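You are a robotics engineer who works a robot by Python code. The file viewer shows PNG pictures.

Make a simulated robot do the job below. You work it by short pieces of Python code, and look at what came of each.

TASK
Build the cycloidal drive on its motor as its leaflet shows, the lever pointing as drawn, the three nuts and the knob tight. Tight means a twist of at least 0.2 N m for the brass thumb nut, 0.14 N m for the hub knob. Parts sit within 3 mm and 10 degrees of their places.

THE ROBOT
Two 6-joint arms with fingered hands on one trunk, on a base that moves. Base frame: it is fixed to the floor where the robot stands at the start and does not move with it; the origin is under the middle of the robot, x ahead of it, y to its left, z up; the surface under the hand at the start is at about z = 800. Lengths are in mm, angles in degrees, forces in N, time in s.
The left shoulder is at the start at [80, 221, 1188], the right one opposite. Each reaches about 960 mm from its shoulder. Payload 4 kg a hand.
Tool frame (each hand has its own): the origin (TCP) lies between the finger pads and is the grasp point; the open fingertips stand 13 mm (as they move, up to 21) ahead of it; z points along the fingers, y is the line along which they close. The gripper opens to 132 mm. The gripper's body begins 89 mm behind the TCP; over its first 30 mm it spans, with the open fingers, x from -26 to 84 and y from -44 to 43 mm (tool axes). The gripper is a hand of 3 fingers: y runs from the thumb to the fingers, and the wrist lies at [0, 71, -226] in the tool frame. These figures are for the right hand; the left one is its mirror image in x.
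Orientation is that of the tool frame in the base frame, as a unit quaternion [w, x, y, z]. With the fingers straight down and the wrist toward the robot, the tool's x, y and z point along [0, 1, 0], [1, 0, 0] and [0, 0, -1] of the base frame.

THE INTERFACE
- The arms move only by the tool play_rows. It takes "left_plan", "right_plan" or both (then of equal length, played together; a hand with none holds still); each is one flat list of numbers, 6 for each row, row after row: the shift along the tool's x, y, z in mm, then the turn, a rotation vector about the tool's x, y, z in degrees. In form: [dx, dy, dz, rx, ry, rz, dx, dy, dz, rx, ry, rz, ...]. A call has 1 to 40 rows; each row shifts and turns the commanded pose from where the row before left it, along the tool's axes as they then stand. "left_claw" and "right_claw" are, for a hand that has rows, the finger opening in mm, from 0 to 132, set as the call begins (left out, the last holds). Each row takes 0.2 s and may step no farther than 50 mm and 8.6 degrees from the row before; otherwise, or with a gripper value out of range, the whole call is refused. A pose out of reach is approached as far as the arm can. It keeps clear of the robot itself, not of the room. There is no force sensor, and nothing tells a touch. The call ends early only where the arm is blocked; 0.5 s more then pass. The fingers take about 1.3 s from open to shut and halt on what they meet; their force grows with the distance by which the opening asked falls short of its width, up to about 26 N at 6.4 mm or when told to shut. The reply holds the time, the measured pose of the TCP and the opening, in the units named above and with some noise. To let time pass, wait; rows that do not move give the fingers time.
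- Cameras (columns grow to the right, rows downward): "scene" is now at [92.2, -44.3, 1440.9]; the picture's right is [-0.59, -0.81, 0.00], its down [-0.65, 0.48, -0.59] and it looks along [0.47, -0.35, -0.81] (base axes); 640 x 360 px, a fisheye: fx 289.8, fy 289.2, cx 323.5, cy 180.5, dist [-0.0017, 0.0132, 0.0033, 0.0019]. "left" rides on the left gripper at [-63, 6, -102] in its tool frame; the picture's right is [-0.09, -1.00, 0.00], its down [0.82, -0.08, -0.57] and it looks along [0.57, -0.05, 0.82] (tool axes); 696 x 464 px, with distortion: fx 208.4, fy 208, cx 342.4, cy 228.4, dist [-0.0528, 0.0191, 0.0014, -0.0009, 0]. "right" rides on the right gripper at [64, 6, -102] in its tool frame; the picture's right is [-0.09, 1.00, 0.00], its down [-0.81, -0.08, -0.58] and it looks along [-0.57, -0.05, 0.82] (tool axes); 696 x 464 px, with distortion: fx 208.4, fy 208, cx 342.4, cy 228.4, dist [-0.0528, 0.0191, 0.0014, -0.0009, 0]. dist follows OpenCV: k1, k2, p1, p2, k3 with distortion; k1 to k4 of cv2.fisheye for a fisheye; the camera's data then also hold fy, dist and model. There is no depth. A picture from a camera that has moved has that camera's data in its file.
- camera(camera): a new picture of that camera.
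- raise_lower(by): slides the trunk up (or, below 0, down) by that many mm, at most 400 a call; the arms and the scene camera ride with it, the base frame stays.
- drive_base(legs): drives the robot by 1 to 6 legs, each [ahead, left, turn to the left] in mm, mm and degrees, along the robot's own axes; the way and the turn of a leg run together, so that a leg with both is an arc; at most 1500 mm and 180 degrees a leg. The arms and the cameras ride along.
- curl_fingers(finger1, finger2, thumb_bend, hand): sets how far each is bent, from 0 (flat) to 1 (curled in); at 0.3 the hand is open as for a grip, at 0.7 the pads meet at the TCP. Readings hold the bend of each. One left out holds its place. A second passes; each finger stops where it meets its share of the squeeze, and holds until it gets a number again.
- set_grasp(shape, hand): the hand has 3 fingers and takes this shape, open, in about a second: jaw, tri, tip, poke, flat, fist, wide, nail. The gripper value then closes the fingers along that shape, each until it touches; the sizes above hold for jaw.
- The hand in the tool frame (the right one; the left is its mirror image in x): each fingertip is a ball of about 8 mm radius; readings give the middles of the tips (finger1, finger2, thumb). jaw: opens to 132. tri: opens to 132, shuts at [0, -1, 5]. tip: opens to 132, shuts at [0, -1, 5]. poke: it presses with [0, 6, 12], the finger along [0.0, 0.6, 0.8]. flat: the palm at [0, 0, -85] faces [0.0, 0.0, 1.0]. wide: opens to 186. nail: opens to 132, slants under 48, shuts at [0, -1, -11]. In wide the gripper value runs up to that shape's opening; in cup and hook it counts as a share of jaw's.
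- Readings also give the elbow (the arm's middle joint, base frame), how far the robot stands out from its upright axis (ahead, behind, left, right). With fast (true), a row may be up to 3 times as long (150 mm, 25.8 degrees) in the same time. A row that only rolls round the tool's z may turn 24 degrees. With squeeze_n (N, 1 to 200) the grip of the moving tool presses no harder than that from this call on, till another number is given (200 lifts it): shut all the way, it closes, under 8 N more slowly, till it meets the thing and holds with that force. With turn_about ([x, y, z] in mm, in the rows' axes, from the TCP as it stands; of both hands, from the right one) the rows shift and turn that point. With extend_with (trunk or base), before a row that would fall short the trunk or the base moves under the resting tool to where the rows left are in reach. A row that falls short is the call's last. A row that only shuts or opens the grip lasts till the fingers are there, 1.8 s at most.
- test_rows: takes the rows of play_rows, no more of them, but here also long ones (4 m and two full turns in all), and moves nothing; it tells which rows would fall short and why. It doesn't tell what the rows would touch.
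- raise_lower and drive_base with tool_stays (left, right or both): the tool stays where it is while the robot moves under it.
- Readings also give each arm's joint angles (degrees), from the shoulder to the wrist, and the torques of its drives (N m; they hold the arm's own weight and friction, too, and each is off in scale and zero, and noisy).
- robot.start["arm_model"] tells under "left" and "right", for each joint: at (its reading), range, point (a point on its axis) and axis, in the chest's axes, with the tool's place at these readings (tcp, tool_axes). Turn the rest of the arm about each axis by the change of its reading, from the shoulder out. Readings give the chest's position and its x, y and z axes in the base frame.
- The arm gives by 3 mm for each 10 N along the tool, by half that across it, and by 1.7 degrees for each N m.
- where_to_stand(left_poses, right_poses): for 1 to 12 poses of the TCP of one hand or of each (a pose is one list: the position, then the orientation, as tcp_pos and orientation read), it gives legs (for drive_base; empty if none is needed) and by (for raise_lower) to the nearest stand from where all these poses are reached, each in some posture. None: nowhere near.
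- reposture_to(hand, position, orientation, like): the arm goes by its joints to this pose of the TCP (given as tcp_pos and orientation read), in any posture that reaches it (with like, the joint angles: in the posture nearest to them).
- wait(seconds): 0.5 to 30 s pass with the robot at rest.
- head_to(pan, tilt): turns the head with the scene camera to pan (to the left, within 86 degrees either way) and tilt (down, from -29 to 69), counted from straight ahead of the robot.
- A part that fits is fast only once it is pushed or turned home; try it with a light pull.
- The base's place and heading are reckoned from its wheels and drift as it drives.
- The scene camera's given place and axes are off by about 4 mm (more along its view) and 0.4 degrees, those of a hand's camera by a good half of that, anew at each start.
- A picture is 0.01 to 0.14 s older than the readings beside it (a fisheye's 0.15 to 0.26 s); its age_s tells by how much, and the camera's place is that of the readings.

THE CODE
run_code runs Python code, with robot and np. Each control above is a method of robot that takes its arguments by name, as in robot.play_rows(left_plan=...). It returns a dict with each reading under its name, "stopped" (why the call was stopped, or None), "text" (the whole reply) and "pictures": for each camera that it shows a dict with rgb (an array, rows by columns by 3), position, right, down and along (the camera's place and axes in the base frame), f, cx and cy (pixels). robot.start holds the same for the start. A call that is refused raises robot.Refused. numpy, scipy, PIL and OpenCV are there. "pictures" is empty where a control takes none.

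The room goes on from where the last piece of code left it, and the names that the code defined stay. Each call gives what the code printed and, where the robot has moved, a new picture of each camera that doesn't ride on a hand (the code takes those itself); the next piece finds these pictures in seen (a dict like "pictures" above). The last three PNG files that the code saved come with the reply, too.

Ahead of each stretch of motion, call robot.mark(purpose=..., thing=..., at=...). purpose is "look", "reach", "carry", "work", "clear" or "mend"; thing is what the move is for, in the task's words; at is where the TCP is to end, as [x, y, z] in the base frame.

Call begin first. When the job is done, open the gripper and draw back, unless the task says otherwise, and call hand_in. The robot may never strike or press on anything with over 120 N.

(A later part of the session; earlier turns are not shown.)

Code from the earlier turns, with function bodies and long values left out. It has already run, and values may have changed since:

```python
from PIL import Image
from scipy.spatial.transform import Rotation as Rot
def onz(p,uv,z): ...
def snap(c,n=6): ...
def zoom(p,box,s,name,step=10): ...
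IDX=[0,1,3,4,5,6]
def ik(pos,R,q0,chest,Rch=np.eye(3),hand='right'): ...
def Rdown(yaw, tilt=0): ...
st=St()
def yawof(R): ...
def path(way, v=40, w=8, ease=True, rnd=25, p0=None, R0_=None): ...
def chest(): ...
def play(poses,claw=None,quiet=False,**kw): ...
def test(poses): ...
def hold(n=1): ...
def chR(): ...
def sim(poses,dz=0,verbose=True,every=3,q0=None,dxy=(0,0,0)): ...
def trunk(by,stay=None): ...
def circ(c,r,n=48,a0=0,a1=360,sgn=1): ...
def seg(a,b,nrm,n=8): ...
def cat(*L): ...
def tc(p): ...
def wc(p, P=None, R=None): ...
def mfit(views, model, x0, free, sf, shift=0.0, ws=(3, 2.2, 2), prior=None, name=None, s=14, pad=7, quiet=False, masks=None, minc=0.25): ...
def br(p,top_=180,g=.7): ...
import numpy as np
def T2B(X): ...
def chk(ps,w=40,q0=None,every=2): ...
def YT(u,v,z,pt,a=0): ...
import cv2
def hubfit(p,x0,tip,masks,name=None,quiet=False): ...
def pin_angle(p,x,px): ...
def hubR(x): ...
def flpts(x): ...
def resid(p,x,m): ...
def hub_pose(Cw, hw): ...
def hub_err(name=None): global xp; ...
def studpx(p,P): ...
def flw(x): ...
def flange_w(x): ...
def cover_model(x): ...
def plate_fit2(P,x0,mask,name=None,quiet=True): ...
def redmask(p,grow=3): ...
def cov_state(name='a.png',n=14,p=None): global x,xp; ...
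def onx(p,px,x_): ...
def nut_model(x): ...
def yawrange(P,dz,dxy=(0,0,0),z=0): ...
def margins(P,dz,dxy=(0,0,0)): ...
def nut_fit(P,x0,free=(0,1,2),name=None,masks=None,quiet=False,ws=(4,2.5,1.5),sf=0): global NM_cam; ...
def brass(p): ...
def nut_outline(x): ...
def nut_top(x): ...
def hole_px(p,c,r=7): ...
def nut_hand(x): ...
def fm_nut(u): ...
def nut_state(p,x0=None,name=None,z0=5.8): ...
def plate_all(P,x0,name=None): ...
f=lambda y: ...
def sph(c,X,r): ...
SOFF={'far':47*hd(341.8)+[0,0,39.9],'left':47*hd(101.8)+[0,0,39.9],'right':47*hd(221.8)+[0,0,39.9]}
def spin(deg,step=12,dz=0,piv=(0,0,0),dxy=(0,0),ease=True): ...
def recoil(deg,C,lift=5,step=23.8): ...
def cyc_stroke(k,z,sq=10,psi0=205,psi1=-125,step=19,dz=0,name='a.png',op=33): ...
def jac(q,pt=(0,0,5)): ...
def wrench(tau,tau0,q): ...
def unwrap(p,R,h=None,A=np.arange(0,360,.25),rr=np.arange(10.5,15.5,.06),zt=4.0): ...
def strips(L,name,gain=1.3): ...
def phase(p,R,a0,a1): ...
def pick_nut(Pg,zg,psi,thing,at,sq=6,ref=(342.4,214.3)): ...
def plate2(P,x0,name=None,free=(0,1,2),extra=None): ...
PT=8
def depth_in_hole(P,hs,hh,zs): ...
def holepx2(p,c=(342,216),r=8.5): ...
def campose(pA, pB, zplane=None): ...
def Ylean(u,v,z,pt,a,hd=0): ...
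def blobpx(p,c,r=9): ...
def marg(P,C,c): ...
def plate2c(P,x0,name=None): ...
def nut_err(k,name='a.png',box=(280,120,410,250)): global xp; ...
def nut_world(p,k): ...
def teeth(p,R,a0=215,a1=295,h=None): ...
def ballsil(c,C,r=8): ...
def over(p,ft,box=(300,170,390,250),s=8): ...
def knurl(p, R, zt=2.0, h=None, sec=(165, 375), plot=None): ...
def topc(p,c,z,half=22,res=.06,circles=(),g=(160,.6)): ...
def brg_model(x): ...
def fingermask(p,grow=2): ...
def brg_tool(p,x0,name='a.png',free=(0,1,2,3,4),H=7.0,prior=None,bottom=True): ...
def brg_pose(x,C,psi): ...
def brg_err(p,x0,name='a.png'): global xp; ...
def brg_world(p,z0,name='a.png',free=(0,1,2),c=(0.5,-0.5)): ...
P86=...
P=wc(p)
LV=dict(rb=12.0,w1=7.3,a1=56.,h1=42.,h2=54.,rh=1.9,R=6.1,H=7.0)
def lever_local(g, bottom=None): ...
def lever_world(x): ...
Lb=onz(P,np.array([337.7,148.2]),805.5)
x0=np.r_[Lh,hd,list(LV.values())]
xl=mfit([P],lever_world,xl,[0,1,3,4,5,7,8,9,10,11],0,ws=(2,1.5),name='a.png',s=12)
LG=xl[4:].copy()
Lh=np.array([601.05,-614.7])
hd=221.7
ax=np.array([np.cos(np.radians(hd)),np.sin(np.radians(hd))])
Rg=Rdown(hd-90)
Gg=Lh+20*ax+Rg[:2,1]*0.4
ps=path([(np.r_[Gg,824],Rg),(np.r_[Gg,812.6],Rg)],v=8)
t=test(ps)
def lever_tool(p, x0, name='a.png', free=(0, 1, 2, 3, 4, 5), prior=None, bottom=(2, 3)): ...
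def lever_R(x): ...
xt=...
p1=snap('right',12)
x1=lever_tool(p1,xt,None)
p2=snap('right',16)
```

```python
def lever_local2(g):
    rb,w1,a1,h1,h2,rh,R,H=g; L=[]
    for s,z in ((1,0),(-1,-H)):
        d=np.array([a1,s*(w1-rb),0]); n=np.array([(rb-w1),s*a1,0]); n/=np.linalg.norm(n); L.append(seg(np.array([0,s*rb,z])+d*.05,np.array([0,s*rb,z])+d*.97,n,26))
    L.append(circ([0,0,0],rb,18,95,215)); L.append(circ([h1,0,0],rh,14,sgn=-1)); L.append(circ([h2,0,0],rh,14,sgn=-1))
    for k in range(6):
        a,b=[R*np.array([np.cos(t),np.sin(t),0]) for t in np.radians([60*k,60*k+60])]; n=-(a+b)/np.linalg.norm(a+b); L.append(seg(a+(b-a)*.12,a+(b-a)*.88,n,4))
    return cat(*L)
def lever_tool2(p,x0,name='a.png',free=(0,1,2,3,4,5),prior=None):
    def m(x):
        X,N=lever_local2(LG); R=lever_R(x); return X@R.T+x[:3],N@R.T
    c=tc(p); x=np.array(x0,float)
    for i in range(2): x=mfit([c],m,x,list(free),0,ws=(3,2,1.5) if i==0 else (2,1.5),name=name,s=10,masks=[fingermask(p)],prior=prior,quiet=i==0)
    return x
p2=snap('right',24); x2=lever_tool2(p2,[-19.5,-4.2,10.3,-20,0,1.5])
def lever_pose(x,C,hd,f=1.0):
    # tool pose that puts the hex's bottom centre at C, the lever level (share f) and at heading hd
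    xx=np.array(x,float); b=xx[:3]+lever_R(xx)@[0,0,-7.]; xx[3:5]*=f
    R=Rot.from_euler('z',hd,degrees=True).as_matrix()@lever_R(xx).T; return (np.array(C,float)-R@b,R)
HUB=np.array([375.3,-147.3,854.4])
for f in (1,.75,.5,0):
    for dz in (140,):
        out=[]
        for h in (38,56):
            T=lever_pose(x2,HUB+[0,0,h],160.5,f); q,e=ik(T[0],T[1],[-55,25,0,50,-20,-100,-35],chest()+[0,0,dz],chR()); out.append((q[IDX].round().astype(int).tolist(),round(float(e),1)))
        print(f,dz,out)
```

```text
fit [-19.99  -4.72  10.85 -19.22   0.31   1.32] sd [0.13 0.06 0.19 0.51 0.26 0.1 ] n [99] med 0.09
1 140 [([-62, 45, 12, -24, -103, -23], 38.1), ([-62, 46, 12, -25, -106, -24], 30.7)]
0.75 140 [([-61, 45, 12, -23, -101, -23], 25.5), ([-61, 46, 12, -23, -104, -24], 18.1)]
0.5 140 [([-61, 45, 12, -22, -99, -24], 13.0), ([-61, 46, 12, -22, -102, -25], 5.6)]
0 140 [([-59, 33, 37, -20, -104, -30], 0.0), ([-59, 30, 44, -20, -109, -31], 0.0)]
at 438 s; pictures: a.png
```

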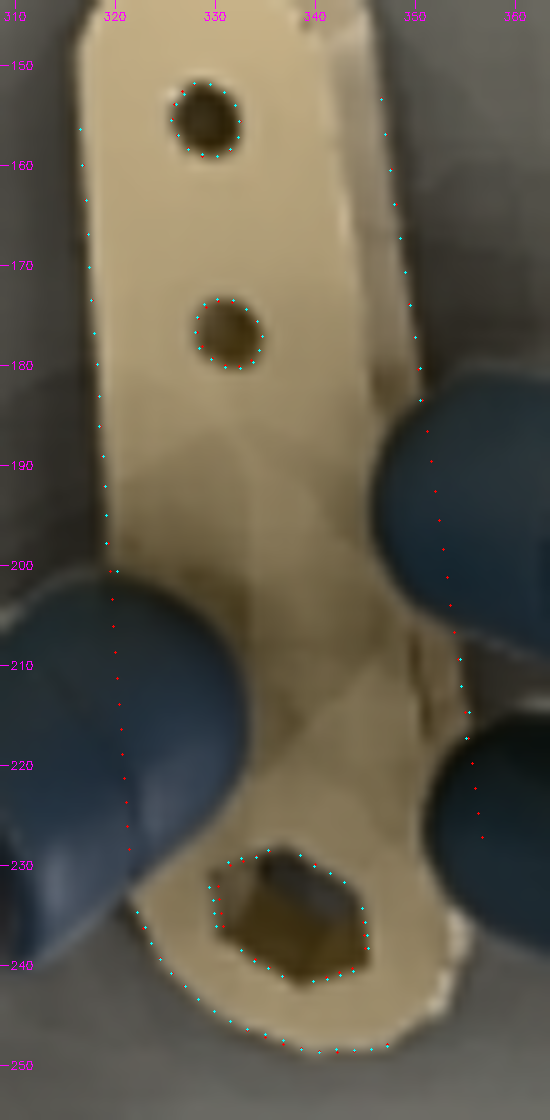

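```python
for f in (1,.8,.6):
    for dz in (40,55,70,85,100,115):
        out=[]
        for h in (36,46,56):
            T=lever_pose(x2,HUB+[0,0,h],160.5,f); q,e=ik(T[0],T[1],[-55,25,0,50,-20,-100,-35],chest()+[0,0,dz],chR()); out.append((q[[3,5]].round().astype(int).tolist(),round(float(e),1)))
        print(f,dz,out)
```

```text
1 40 [([8, -115], 1.1), ([2, -113], 0.9), ([2, -115], 4.3)]
1 55 [([12, -115], 6.1), ([9, -115], 2.7), ([5, -114], 0.0)]
1 70 [([12, -113], 11.5), ([12, -114], 7.9), ([11, -115], 4.3)]
1 85 [([12, -111], 17.1), ([12, -112], 13.4), ([12, -114], 9.7)]
1 100 [([12, -109], 22.8), ([12, -110], 19.0), ([12, -112], 15.2)]
1 115 [([12, -107], 28.7), ([12, -108], 24.8), ([12, -109], 20.9)]
0.8 40 [([2, -111], 7.5), ([2, -112], 11.0), ([2, -113], 14.4)]
0.8 55 [([15, -115], 3.9), ([2, -110], 5.8), ([2, -111], 9.3)]
0.8 70 [([12, -112], 1.4), ([17, -115], 1.9), ([14, -115], 5.8)]
0.8 85 [([12, -109], 7.0), ([12, -111], 3.2), ([17, -115], 0.0)]
0.8 100 [([12, -107], 12.7), ([12, -109], 8.9), ([12, -110], 5.1)]
0.8 115 [([12, -105], 18.6), ([12, -107], 14.7), ([12, -108], 10.8)]
0.6 40 [([14, -115], 19.4), ([2, -110], 21.0), ([2, -112], 24.4)]
0.6 55 [([19, -115], 13.4), ([15, -115], 17.5), ([2, -110], 19.3)]
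0.6 70 [([24, -115], 6.3), ([21, -115], 11.2), ([17, -115], 15.5)]
0.6 85 [([25, -114], 0.0), ([26, -115], 3.7), ([22, -115], 8.8)]
0.6 100 [([12, -106], 2.6), ([20, -111], 0.0), ([27, -115], 0.9)]
0.6 115 [([12, -104], 8.6), ([12, -105], 4.6), ([12, -107], 0.7)]
at 438 s; pictures: none, as the robot has not moved
```

```python
robot.mark(purpose='mend',thing='lever',at=[float(st.p[0]),float(st.p[1]),816.6])
play(path([(np.r_[st.p[:2],818.0],st.R)],v=5),quiet=True)
play([(st.p,st.R),(st.p+[0,0,-.7],st.R),(st.p+[0,0,-1.4],st.R)],claw=24); print(st.r['right_fingertips'])
p=snap('right',16); xt=lever_tool(p,[-20,-2.5,12.3,0,0,1],free=(0,1,2,5))
```

```text
t 440.8 stop None tcp [ 583.2 -632.5  817.8] d [-2.7 -4.8  1.2] drot [-0.08  0.21 -0.12] yaw 131.6 w 23.9 q [-2.5, 39.9, 0.0, 32.5, -32.0, -42.0, -128.5] tau [0.57, 20.03, 0.52, 5.43, -0.23, 0.16, 0.01] chest [-37.2, -193.8, 1445.6]
[[11.7, 17.8, 4.1], [-11.5, 16.9, 4.7], [0.5, -19.5, 3.2]]
fit [-18.61  -2.24   8.72   0.     0.     1.55] sd [0.23 0.1  0.33 0.16] n [40] med 0.56
at 441 s; pictures: scene, a.png
```

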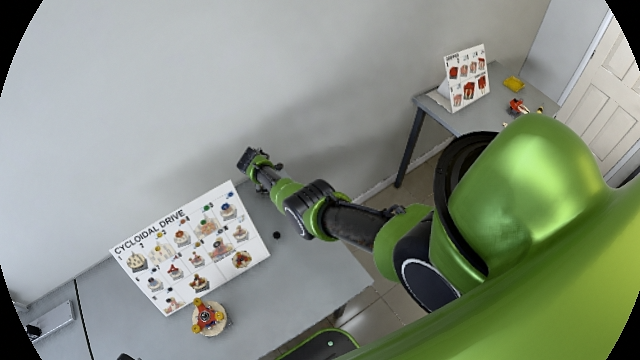

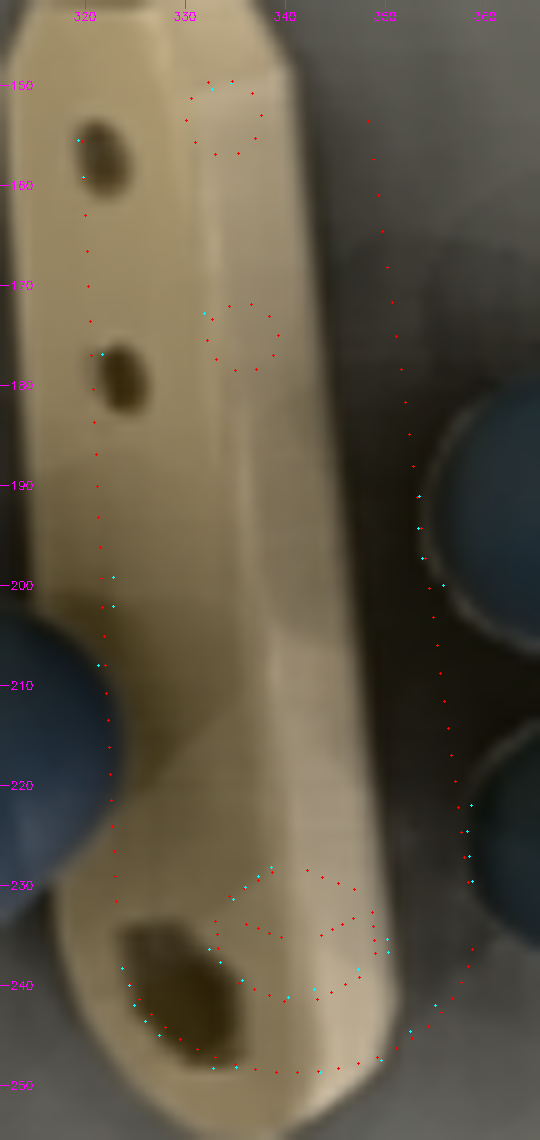

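```python
p=snap('right',24)
zoom(br(p,200,.8),(285,130,400,270),8,'b.png')
best_=None
for a in (-35,-45,-55):
    x=lever_tool2(p,[-21,-9.5,7,a,0,1],None)
x=lever_tool2(p,x,'a.png')
```

```text
fit [-17.74  -9.83   4.83 -41.96   1.55   1.38] sd [0.28 0.09 0.43 0.68 0.63 0.38] n [58] med 0.33
fit [-32.83 -10.88  23.03 -31.16  -7.69  -1.11] sd [0.51 0.09 0.67 1.09 0.79 0.42] n [72] med 0.22
fit [-31.08 -10.6   21.78 -31.18 -11.91  -3.  ] sd [0.37 0.1  0.53 0.92 0.6  0.33] n [77] med 0.34
fit [-30.84 -10.59  21.43 -31.88 -11.83  -3.01] sd [0.29 0.1  0.45 0.79 0.58 0.3 ] n [79] med 0.32
at 442 s; pictures: b.png, a.png
```

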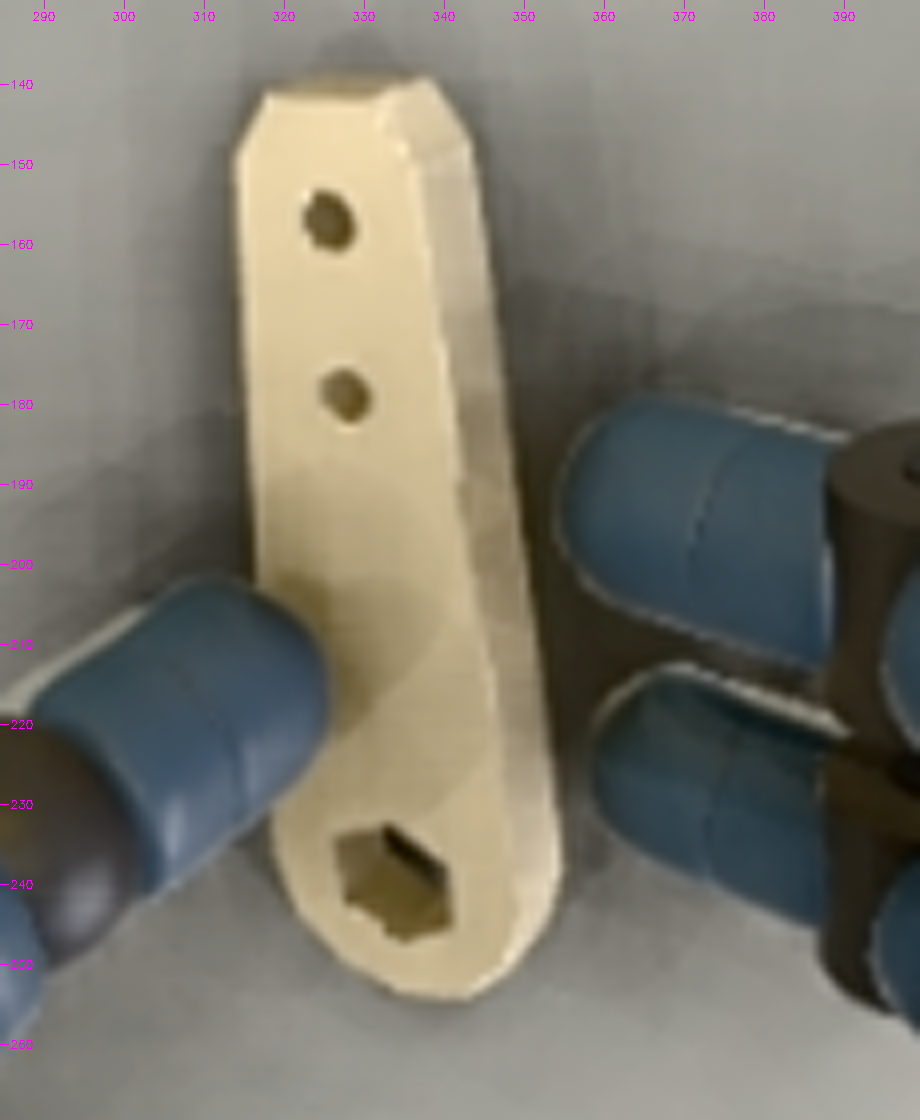

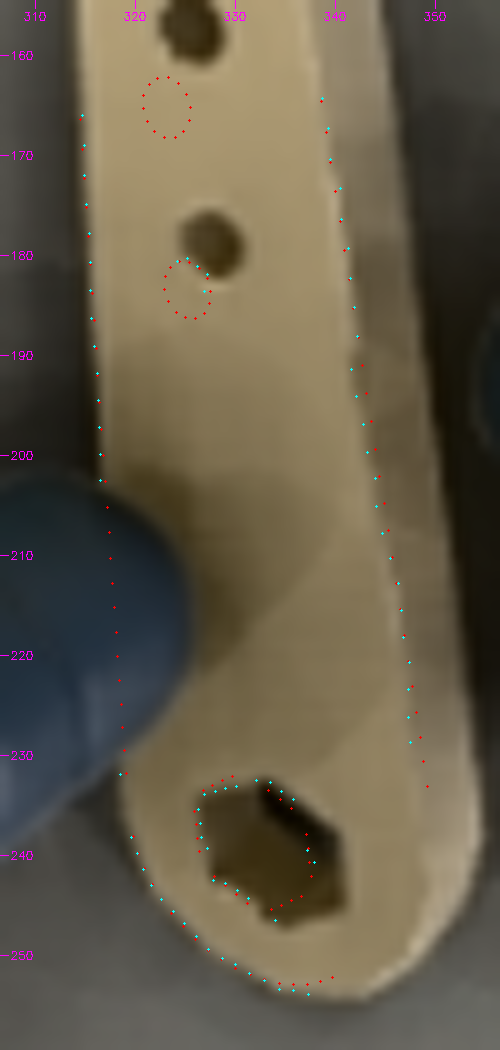

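```python
play(hold(2),claw=32); print(st.r['right_fingertips'])
p=snap('right',8); zoom(br(p,200,.8),(285,130,400,270),8,'b.png')
```

```text
t 442.3 stop None tcp [ 583.1 -632.4  817.4] d [-2.8 -4.7  0.8] drot [-0.08  0.21 -0.12] yaw 131.6 w 31.0 q [-2.5, 39.9, 0.0, 32.5, -32.0, -42.0, -128.5] tau [0.96, 20.38, 0.29, 5.76, -0.32, 0.31, 0.01] chest [-37.2, -193.9, 1445.6]
[[12.0, 24.0, 4.7], [-11.8, 23.1, 5.1], [0.3, -24.5, 4.0]]
at 442 s; pictures: scene, b.png
```

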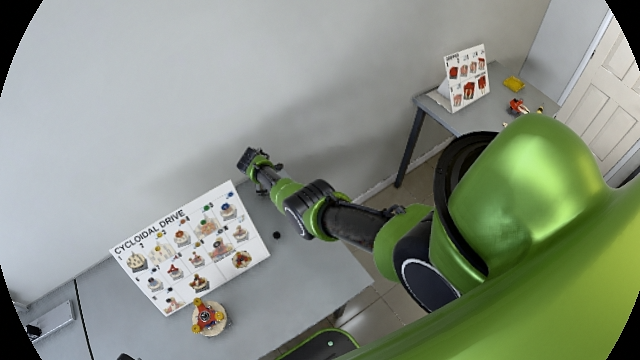

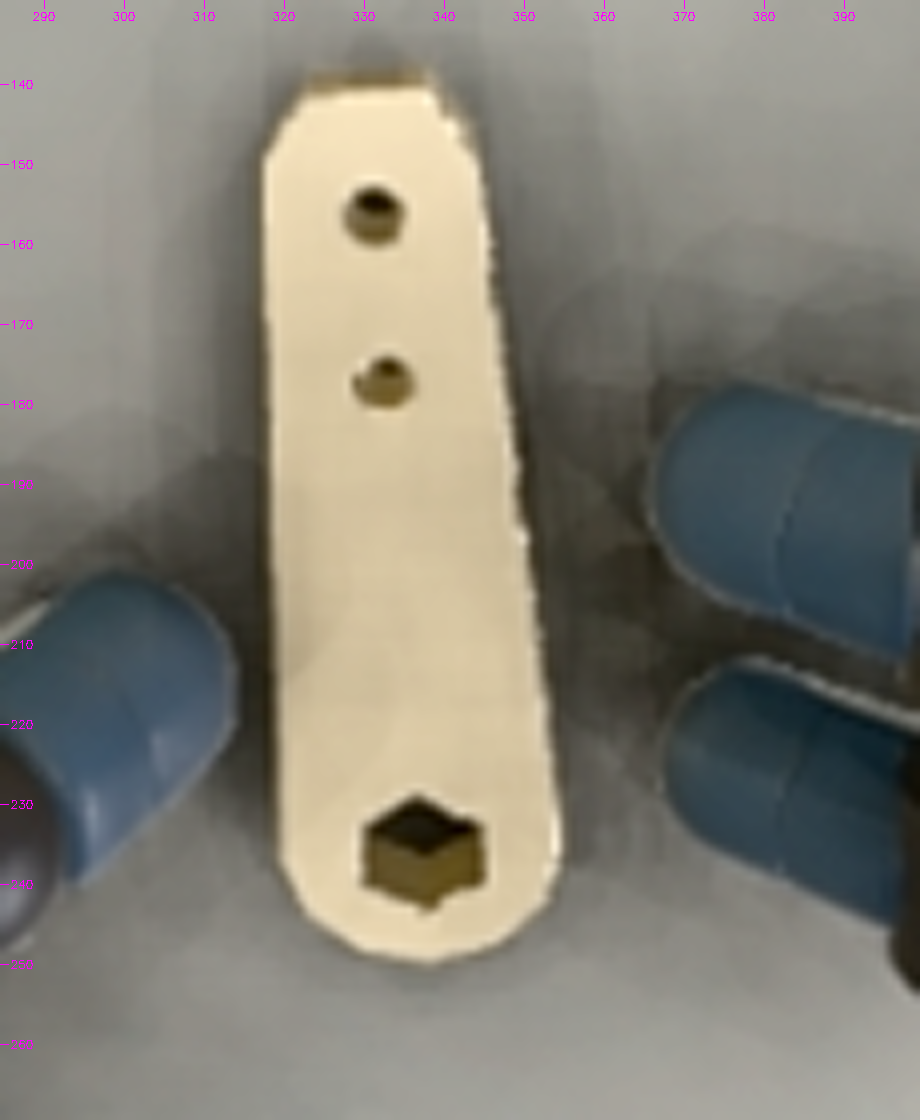

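```python
p=snap('right',16); xt=lever_tool(p,[-22,-4.5,12,0,0,2],None,free=(0,1,2,5))
Rl=lever_R(xt); g=xt[:3]+Rl@[21.5,0,0]; print('grip point in the tool',g.round(2))
Rn=st.R@Rot.from_rotvec(np.radians([0,0,xt[5]])).as_matrix(); Pn=st.p+st.R@g-Rn@[0,-0.6,12.0]; print(Pn-st.p)
robot.mark(purpose='mend',thing='lever',at=[float(v) for v in Pn])
play([((st.p+Pn)/2,Rn),(Pn,Rn)],quiet=True); p=snap('right',12); xt=lever_tool(p,[-21.5,-.6,12,0,0,0],None,free=(0,1,2,5))
if abs(xt[2]-12)<1.0 and abs(xt[1]+.6)<1.5:
    play(hold(3),claw=0,squeeze_n=8); p1=snap('right',12); print(st.r['right_fingertips']); x1=lever_tool(p1,xt,'a.png')
    zoom(br(p1,200,.8),(285,130,400,270),7,'b.png')
```

```text
fit [-20.74  -5.08  10.9    0.     0.     2.7 ] sd [0.08 0.04 0.13 0.06] n [128] med 0.18
grip point in the tool [ 0.73 -4.06 10.9 ]
[ 1.78 -3.06  1.1 ]
fit [-21.17  -0.25  11.83   0.     0.    -0.15] sd [0.08 0.04 0.13 0.06] n [128] med 0.15
t 445.3 stop None tcp [ 584.9 -636.3  818.5] d [-2.7 -5.5  0.8] drot [-0.04  0.11 -0.21] yaw 128.8 w 10.7 q [-2.5, 42.0, 0.0, 29.1, -34.3, -42.3, -124.0] tau [0.93, 19.18, 0.47, 4.37, -0.11, 0.09, -0.03] chest [-37.3, -193.4, 1447.2]
[[12.0, 11.6, 3.8], [-11.8, 10.8, 4.7], [0.3, -11.9, 3.3]]
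fit [-21.76  -3.11  14.11  -0.07  -0.83   2.75] sd [0.16 0.06 0.23 0.77 0.33 0.08] n [98] med 0.16
at 445 s; pictures: scene, a.png, b.png
```

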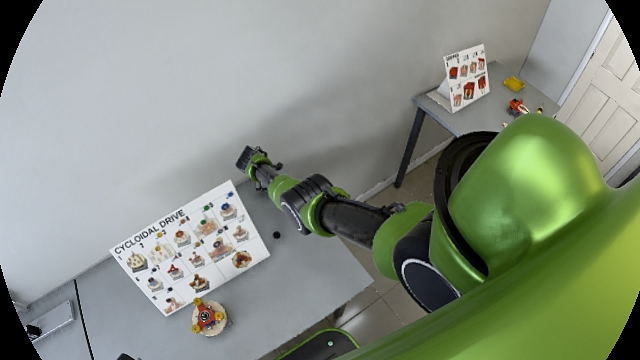

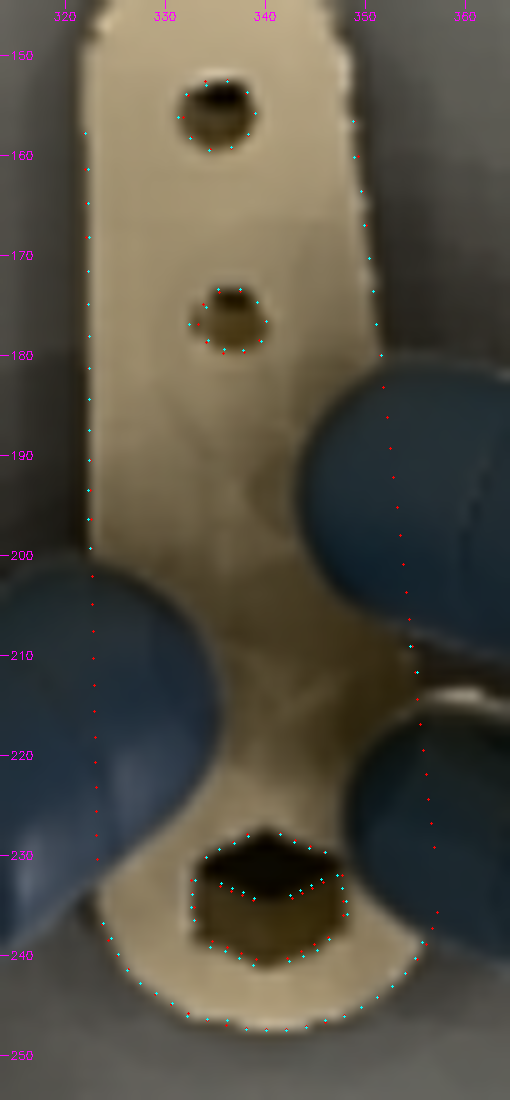

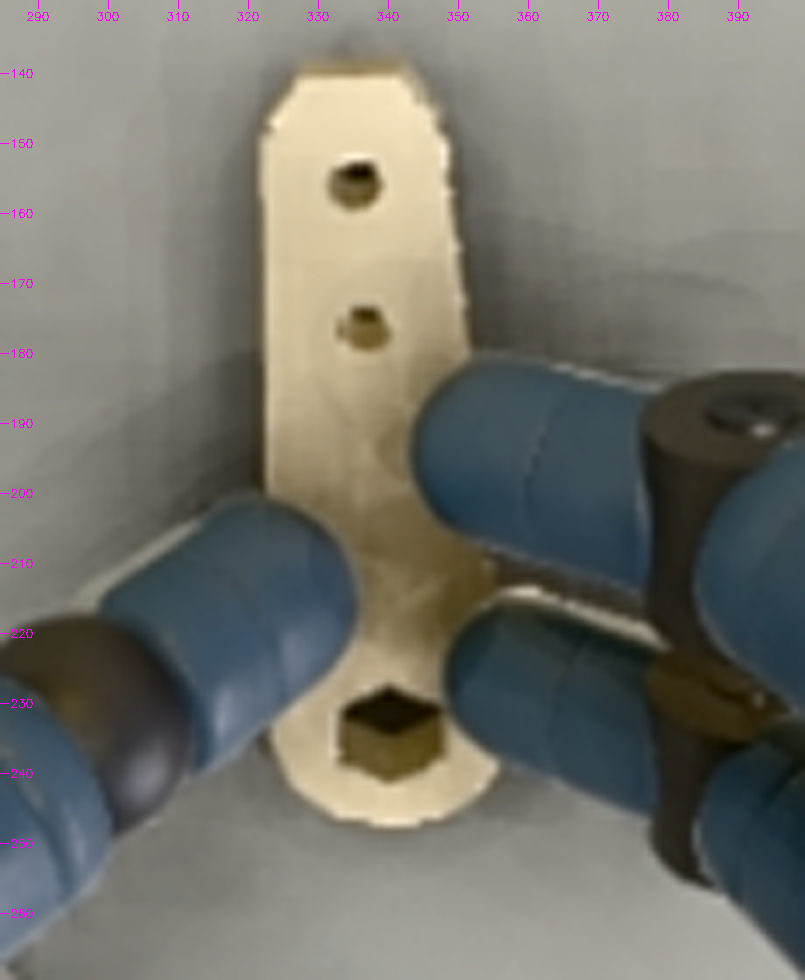

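```python
robot.mark(purpose='carry',thing='lever',at=[356.3,-141.3,905.0])
play(hold(1)+path([(st.p+[0,0,10],st.R)],v=4),claw=0,squeeze_n=8); p2=snap('right',16); print(st.r['right_fingertips']); x2=lever_tool(p2,x1,'a.png')
zoom(br(p2,200,.8),(285,130,400,270),7,'b.png')
```

```text
t 446.7 stop None tcp [ 584.5 -635.1  827.4] d [-3.1 -4.3 -0.3] drot [-0.08  0.22 -0.21] yaw 128.8 w 10.6 q [-2.5, 40.2, 0.0, 33.9, -32.6, -45.0, -126.5] tau [0.73, 20.5, 0.46, 6.15, -0.2, 0.11, -0.07] chest [-37.0, -194.4, 1446.9]
[[12.0, 11.6, 3.8], [-11.8, 10.8, 4.7], [0.3, -11.9, 3.3]]
fit [-21.17  -2.83  13.18   0.72  -0.13   2.89] sd [0.16 0.06 0.24 0.79 0.31 0.08] n [95] med 0.19
at 447 s; pictures: scene, a.png, b.png
```

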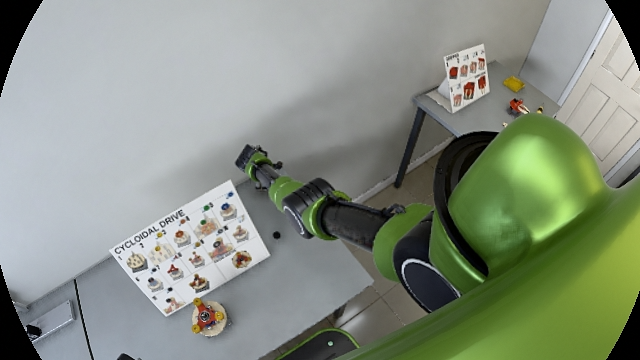

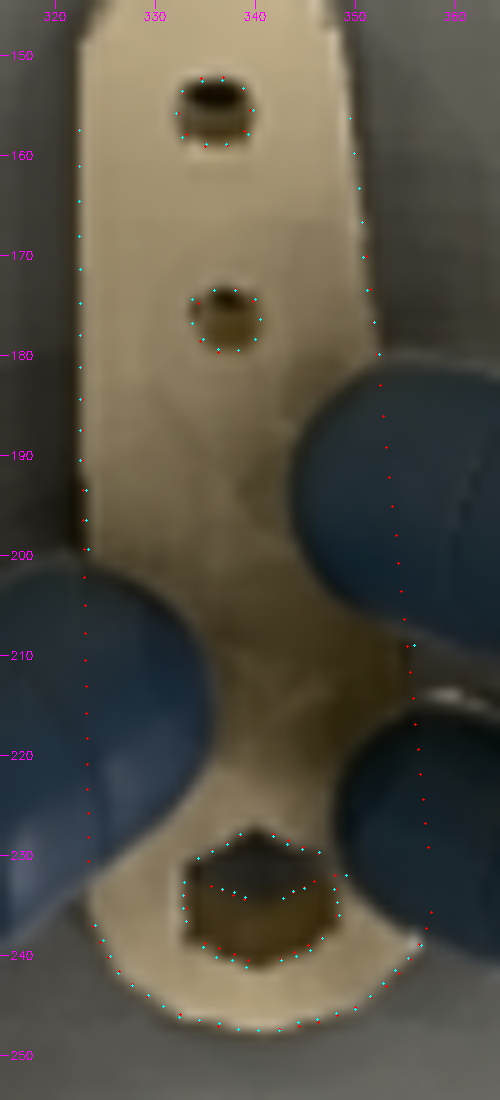

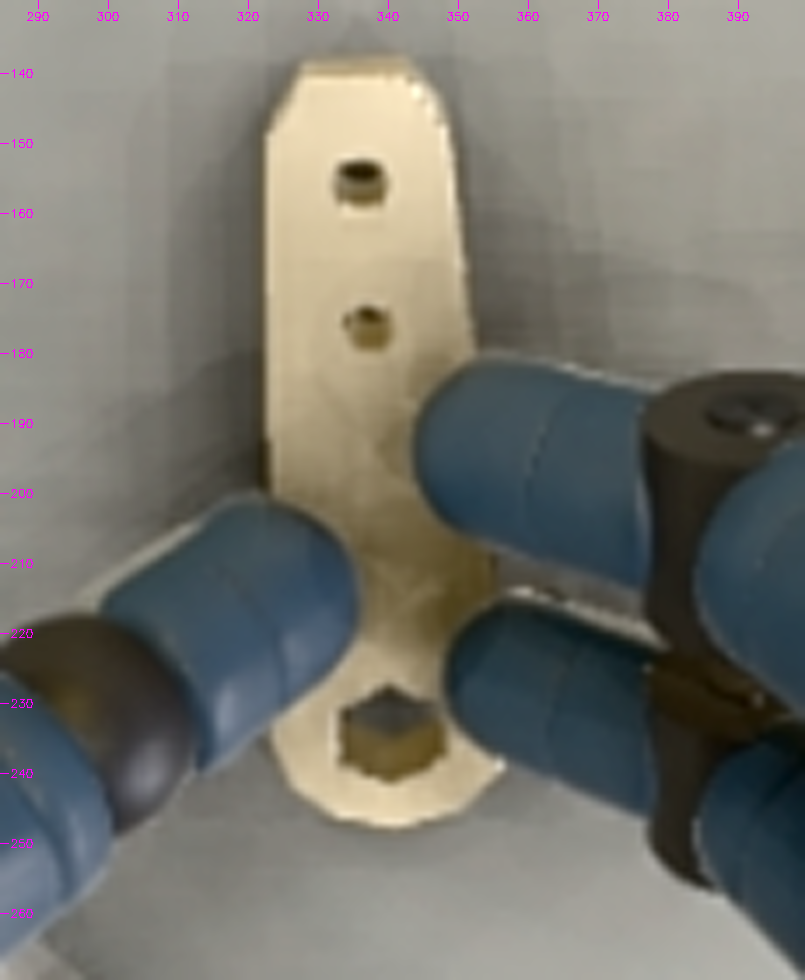

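```python
way=[YT(620,-440,838,146),YT(455,-430,842,142),YT(395,-300,838,138),YT(385,-185,830,135)]
ps=path(way,v=42); st.C,st.c=chR(),chest(); w_,mn=chk(ps,15,None,1); t=test(ps); print(t[:60])
if 'every row' in t and mn['hand']>25:
    play(ps); p=snap('right',10); print(st.r['right_fingertips']); x3=lever_tool(p,x2,'a.png')
    if abs(x3[3]-x2[3])<4 and abs(x3[2]-x2[2])<1.5:
        r=trunk(120); p=snap('right',10); print(st.r['right_fingertips']); x3=lever_tool(p,x3,'a.png')
    Image.fromarray(cv2.resize(br(p,220,.8)['rgb'],None,fx=2,fy=2,interpolation=cv2.INTER_CUBIC)).save('b.png')
```

```text
0 [ 734. -421.  829.] 147 [  -3.   34.   44.  -30.  -49. -129.] e 0.0 j 10 [63, 24, 40]
1 [ 695. -428.  832.] 147 [  -2.   25.   60.  -28.  -55. -134.] e 0.0 j 16 [55, 28, 79]
2 [ 655. -434.  835.] 146 [  -2.   18.   72.  -26.  -58. -136.] e 0.0 j 12 [60, 46, 119]
3 [ 616. -439.  838.] 146 [  -2.   11.   81.  -26.  -61. -138.] e 0.0 j 10 [73, 70, 158]
4 [ 576. -437.  839.] 145 [  -2.    5.   89.  -26.  -63. -137.] e 0.0 j 8 [69, 94, 199]
5 [ 536. -435.  840.] 144 [  -3.   -1.   96.  -27.  -65. -136.] e 0.0 j 7 [73, 121, 239]
6 [ 496. -432.  841.] 143 [  -4.   -7.  103.  -28.  -66. -134.] e 0.0 j 6 [88, 150, 279]
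7 [ 459. -425.  842.] 142 [  -6.  -12.  108.  -29.  -67. -131.] e 0.0 j 5 [93, 176, 316]
8 [ 439. -395.  841.] 141 [ -13.  -14.  110.  -33.  -71. -123.] e 0.0 j 7 [81, 185, 338]
9 [ 422. -358.  840.] 140 [ -21.  -15.  110.  -36.  -76. -115.] e 0.0 j 8 [77, 194, 355]
10 [ 405. -322.  839.] 139 [ -29.  -15.  109.  -38.  -81. -108.] e 0.0 j 8 [74, 207, 372]
11 [ 394. -284.  837.] 138 [ -37.  -13.  107.  -39.  -87. -101.] e 0.0 j 7 [78, 215, 384]
12 [ 390. -245.  834.] 137 [-43.  -9. 104. -40. -91. -95.] e 0.0 j 6 [80, 216, 388]
13 [ 387. -205.  831.] 136 [-48.  -5.  99. -40. -95. -90.] e 0.0 j 5 [82, 217, 392]
14 [ 385. -185.  830.] 135 [-50.  -3.  97. -40. -97. -88.] e 0.0 j 3 [83, 218, 394]
min {'hand': np.float64(55.0), 'arm': np.float64(24.0), 'wall': np.float64(40.0)} worst 0.0
every row is in reach
right fingertips at the last pose, as 
t 450.8 stop None tcp [ 307.  -298.8  828.5] d [-2.  -3.9 -1.5] drot [ 0.03 -0.11 -0.4 ] yaw 116.6 w 10.6 q [-49.7, -3.4, 0.0, 97.2, -40.1, -96.4, -88.2] tau [1.11, 7.13, 0.23, 5.85, -0.48, -0.03, -0.04] chest [-39.0, -192.0, 1446.7]
[[12.0, 11.6, 3.8], [-11.8, 10.8, 4.7], [-0.6, -11.1, 3.0]]
fit [-21.87  -2.94  14.23   2.1   -1.     3.39] sd [0.15 0.06 0.22 0.73 0.31 0.08] n [97] med 0.13
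t 452.8 stop None tcp [ 308.  -299.5  948.1] d [-1.  -4.6 -1.9] drot [ 0.03 -0.11 -0.4 ] yaw 116.6 w 10.6 q [-49.6, -3.3, 0.0, 97.3, -40.1, -96.5, -88.3] tau [0.77, 7.19, 0.5, 6.34, -0.53, -0.19, -0.04] chest [-38.8, -192.7, 1565.0]
[[12.0, 11.6, 3.8], [-11.8, 10.8, 4.7], [-0.6, -11.1, 3.0]]
fit [-21.85  -3.03  13.99   2.74  -1.32   3.53] sd [0.18 0.08 0.28 0.93 0.4  0.09] n [91] med 0.21
at 453 s; pictures: scene, a.png, b.png
```

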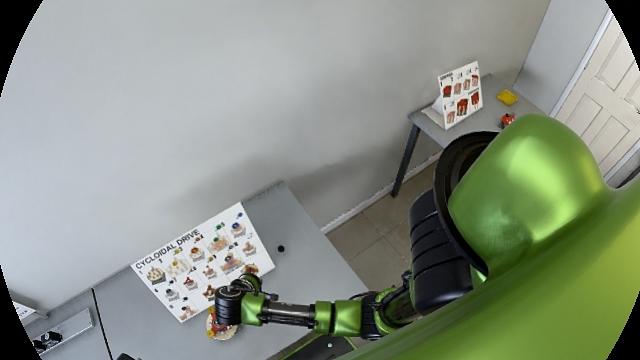

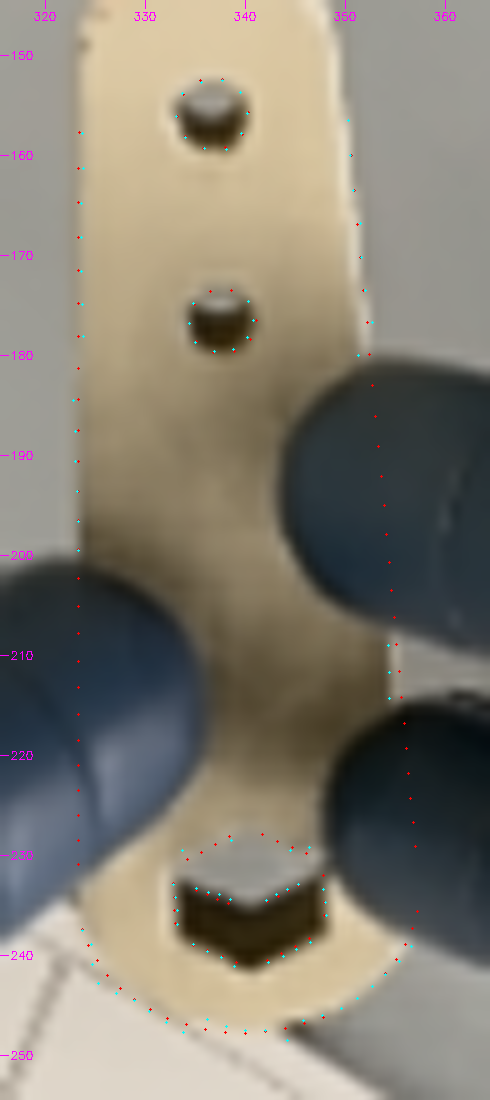

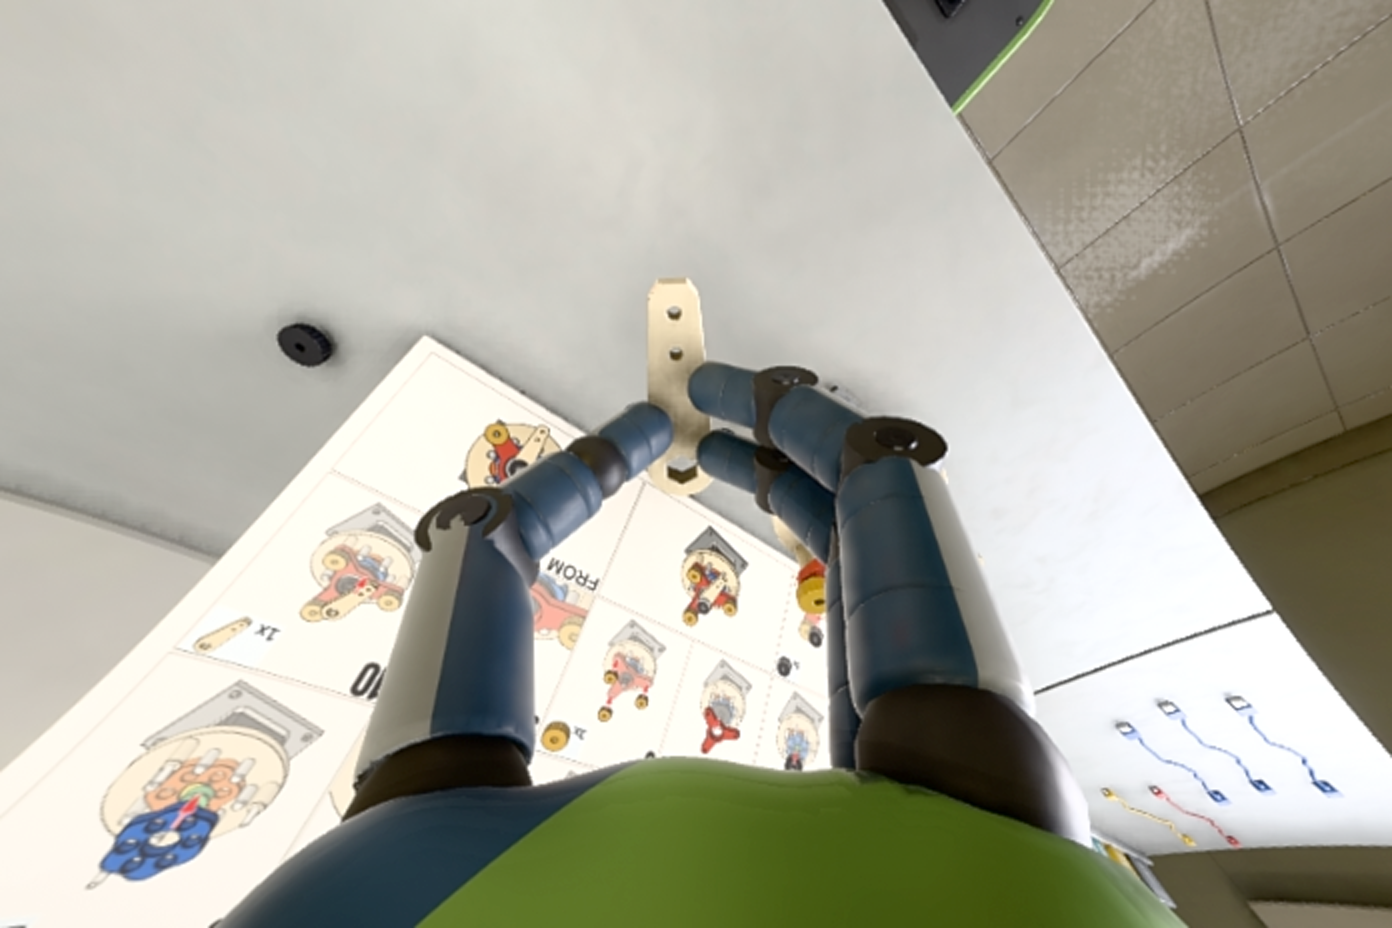

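```python
xL=np.array([-21.6,-2.95,13.7,1.5,-0.7,3.3])
T1=lever_pose(xL,HUB+[-0.8,0,56],160.7,0.6); print(T1[0],yawof(T1[1]))
way=[(T1[0]+[-12,-45,7],Rdown(88)),T1]
ps=path(way,v=35); t=test(ps); print(t[:160]); sim(ps,every=2)
if 'every row' in t:
    robot.mark(purpose='carry',thing='lever',at=[float(T1[0][0]),float(T1[0][1]),911.0])
    play(ps); p=snap('right',20); P=wc(p); print(st.r['right_fingertips']); x4=lever_tool(p,x3,'a.png'); 
    Image.fromarray(cv2.resize(br(p,220,.8)['rgb'][110:290,240:440],None,fx=6,fy=6,interpolation=cv2.INTER_CUBIC)).save('b.png')
    xp=plate2c(P,np.r_[HUB,55],'c.png'); print(xp)
```

```text
[ 354.57 -138.67  931.29] 73.99694911081515
every row is in reach
right fingertips at the last pose, as now bent (base frame): [[345.0, -129.0, 927.0], [368.0, -136.0, 927.0], [351.0, -153.0, 927.0]]
0 [ 385. -171.  949.] 113 [-51.  -0.  94. -40. -99. -84.] err 0.0 jump 4
2 [ 383. -113.  943.] 99 [ -55.    9.   81.  -36. -109.  -68.] err 0.0 jump 8
4 [382. -58. 937.] 85 [ -58.   20.   66.  -29. -114.  -50.] err 0.0 jump 9
6 [380. -22. 931.] 74 [ -59.   27.   54.  -22. -114.  -36.] err 0.0 jump 5
t 454.7 stop None tcp [ 352.5 -143.7  930. ] d [-2.1 -5.  -1.3] drot [-0.37  0.14 -0.21] yaw 73.8 w 10.6 q [-58.5, 26.6, 0.0, 54.5, -22.0, -114.2, -36.0] tau [0.78, 16.21, 0.48, 5.63, -0.17, -0.44, -0.07] chest [-38.0, -191.6, 1564.2]
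[[12.0, 11.6, 3.8], [-11.8, 10.8, 4.7], [-0.6, -11.1, 3.0]]
fit [-21.9   -2.75  14.22   6.08  -1.15   3.36] sd [0.18 0.07 0.27 0.97 0.36 0.09] n [89] med 0.19
[ 374.02 -149.11  855.98   55.  ]
at 455 s; pictures: scene, a.png, b.png, c.png
```

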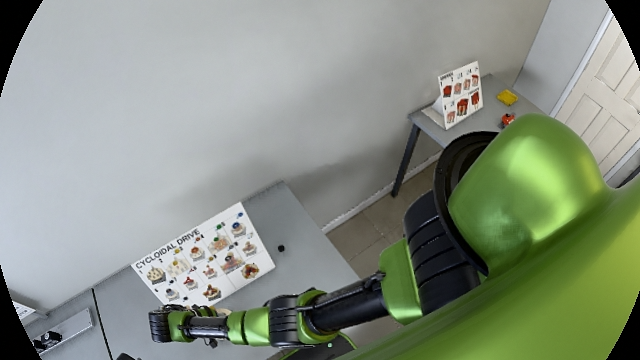

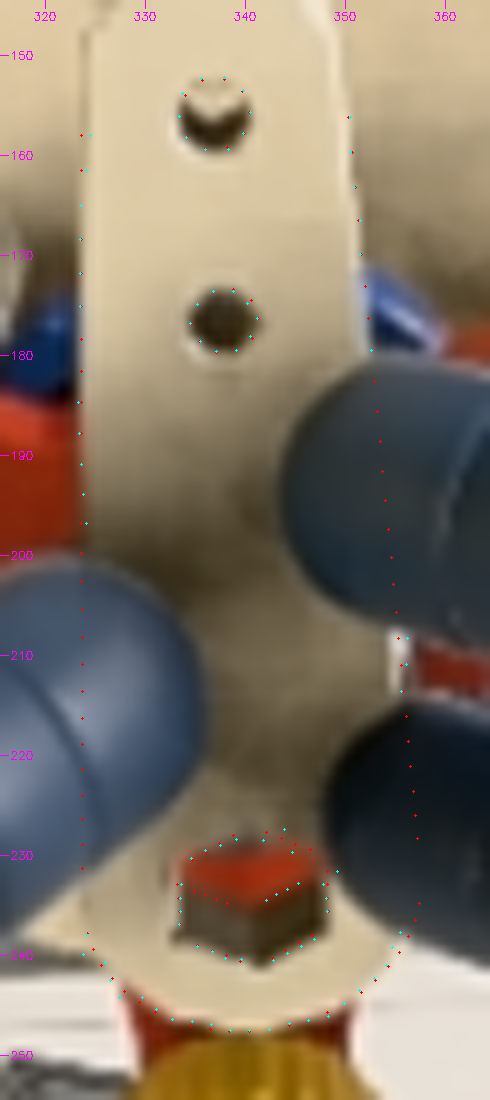

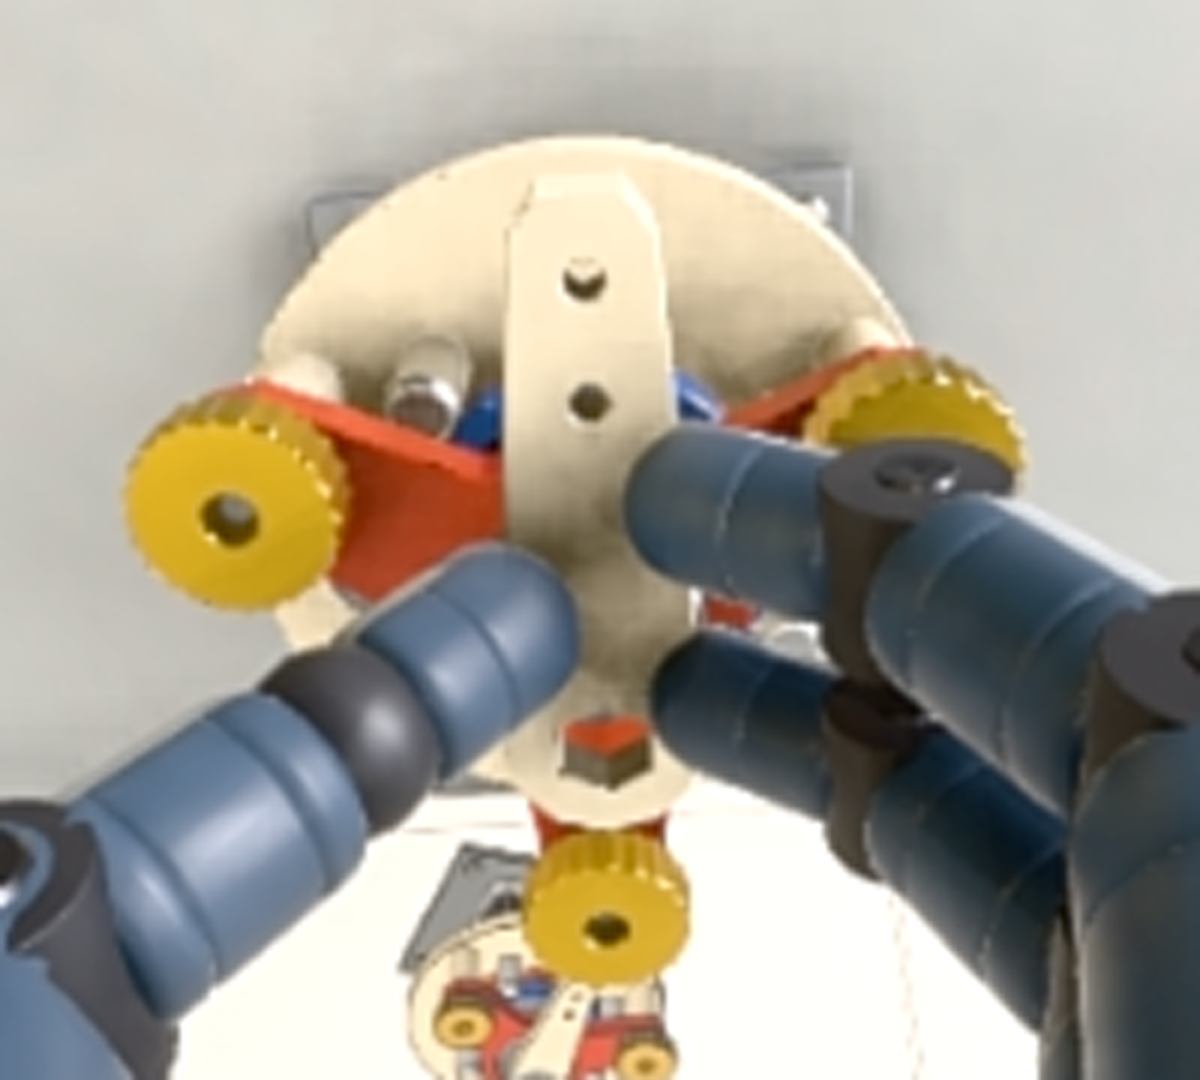

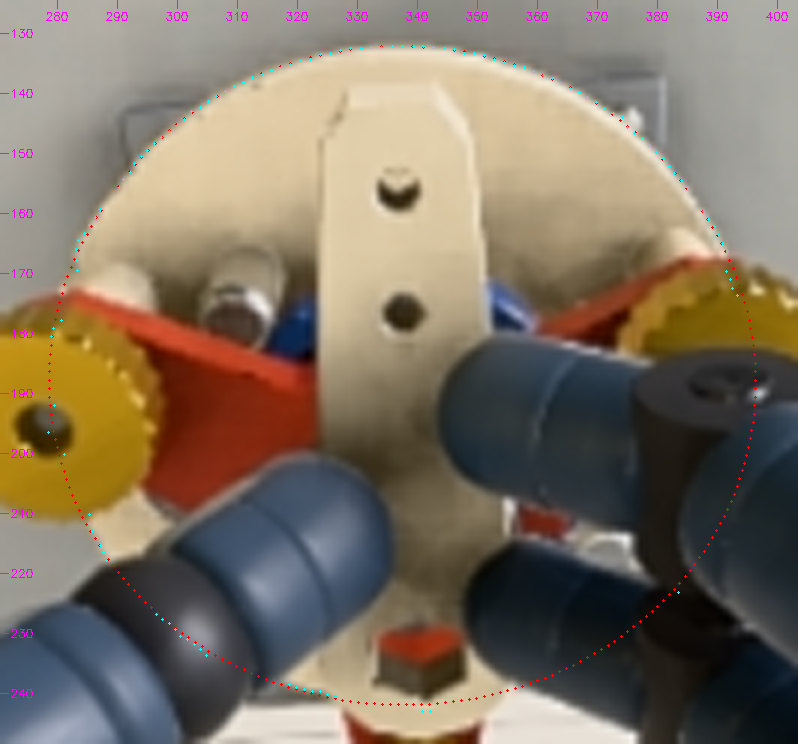

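```python
def plate_nuts(p,x0,name=None,ks=('far','right')):
    P=wc(p); fm=fingermask(p,3); rm=redmask(P); cam=np.array(P['position'])
    X,N=circ(np.array(x0[:3]),55,240); vis=((cam-X)[:,:2]*N[:,:2]).sum(1)>0; near=((cam-X)[:,:2]*N[:,:2]).sum(1)>-40
    def m(x):
        X,N=circ(x[:3],55,240); X=X.copy(); X[vis,2]-=PT; L=[(X[near],N[near])]
        Rz=Rot.from_euler('z',x[3],degrees=True).as_matrix()
        for k in ks:
            c=x[:3]+Rz@np.r_[SOFF[k][:2],x[4]]; d=cam-c; a=np.degrees(np.arctan2(d[1],d[0])); L+=[circ(c,3.45,24,sgn=-1),circ(c,12.8,40,a+100,a+260)]
        return cat(*L)
    x=np.r_[x0[:3],0.3,42.9]
    for i in range(2): x=mfit([P],m,x,[0,1,2,3,4],0,ws=(3,2,1.5),name=name,s=6,masks=[fm],prior={4:(42.9,.3),3:(0.2,.4)},quiet=i==0)
    return x
def lever_err(p,x0):
    global xp
    x=lever_tool(p,x0,None,prior={2:(x0[2],.3),4:(x0[4],.5)}); xq=plate_nuts(p,xp,'a.png'); xp=np.r_[xq[:3],55]
    Rw=st.R@lever_R(x); b=st.p+st.R@(x[:3]+lever_R(x)@[0,0,-7.]); print('hex bottom rel. plate',(b-xq[:3]).round(2),'heading',(np.degrees(np.arctan2(Rw[1,0],Rw[0,0]))-xq[3]+.3).round(1),'up',np.degrees(Rw[:2,2]).round(1)); return x,b-xq[:3]
x4,e=lever_err(p,np.r_[x4[:2],14.1,4,-1,3.4])
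zoom(br(p,200,.8),(322,220,360,252),26,'b.png',step=5)
```

```text
fit [-21.86  -2.74  14.16   6.09  -1.06   3.36] sd [0.13 0.07 0.19 0.97 0.26 0.09] n [89] med 0.18
fit [ 373.86 -149.38  856.19   -0.11   42.7 ] sd [0.04 0.05 0.31 0.06 0.27] n [215] med 0.24
hex bottom rel. plate [ 0.82  1.67 53.78] heading 161.1 up [1.  5.1]
at 455 s; pictures: a.png, b.png
```

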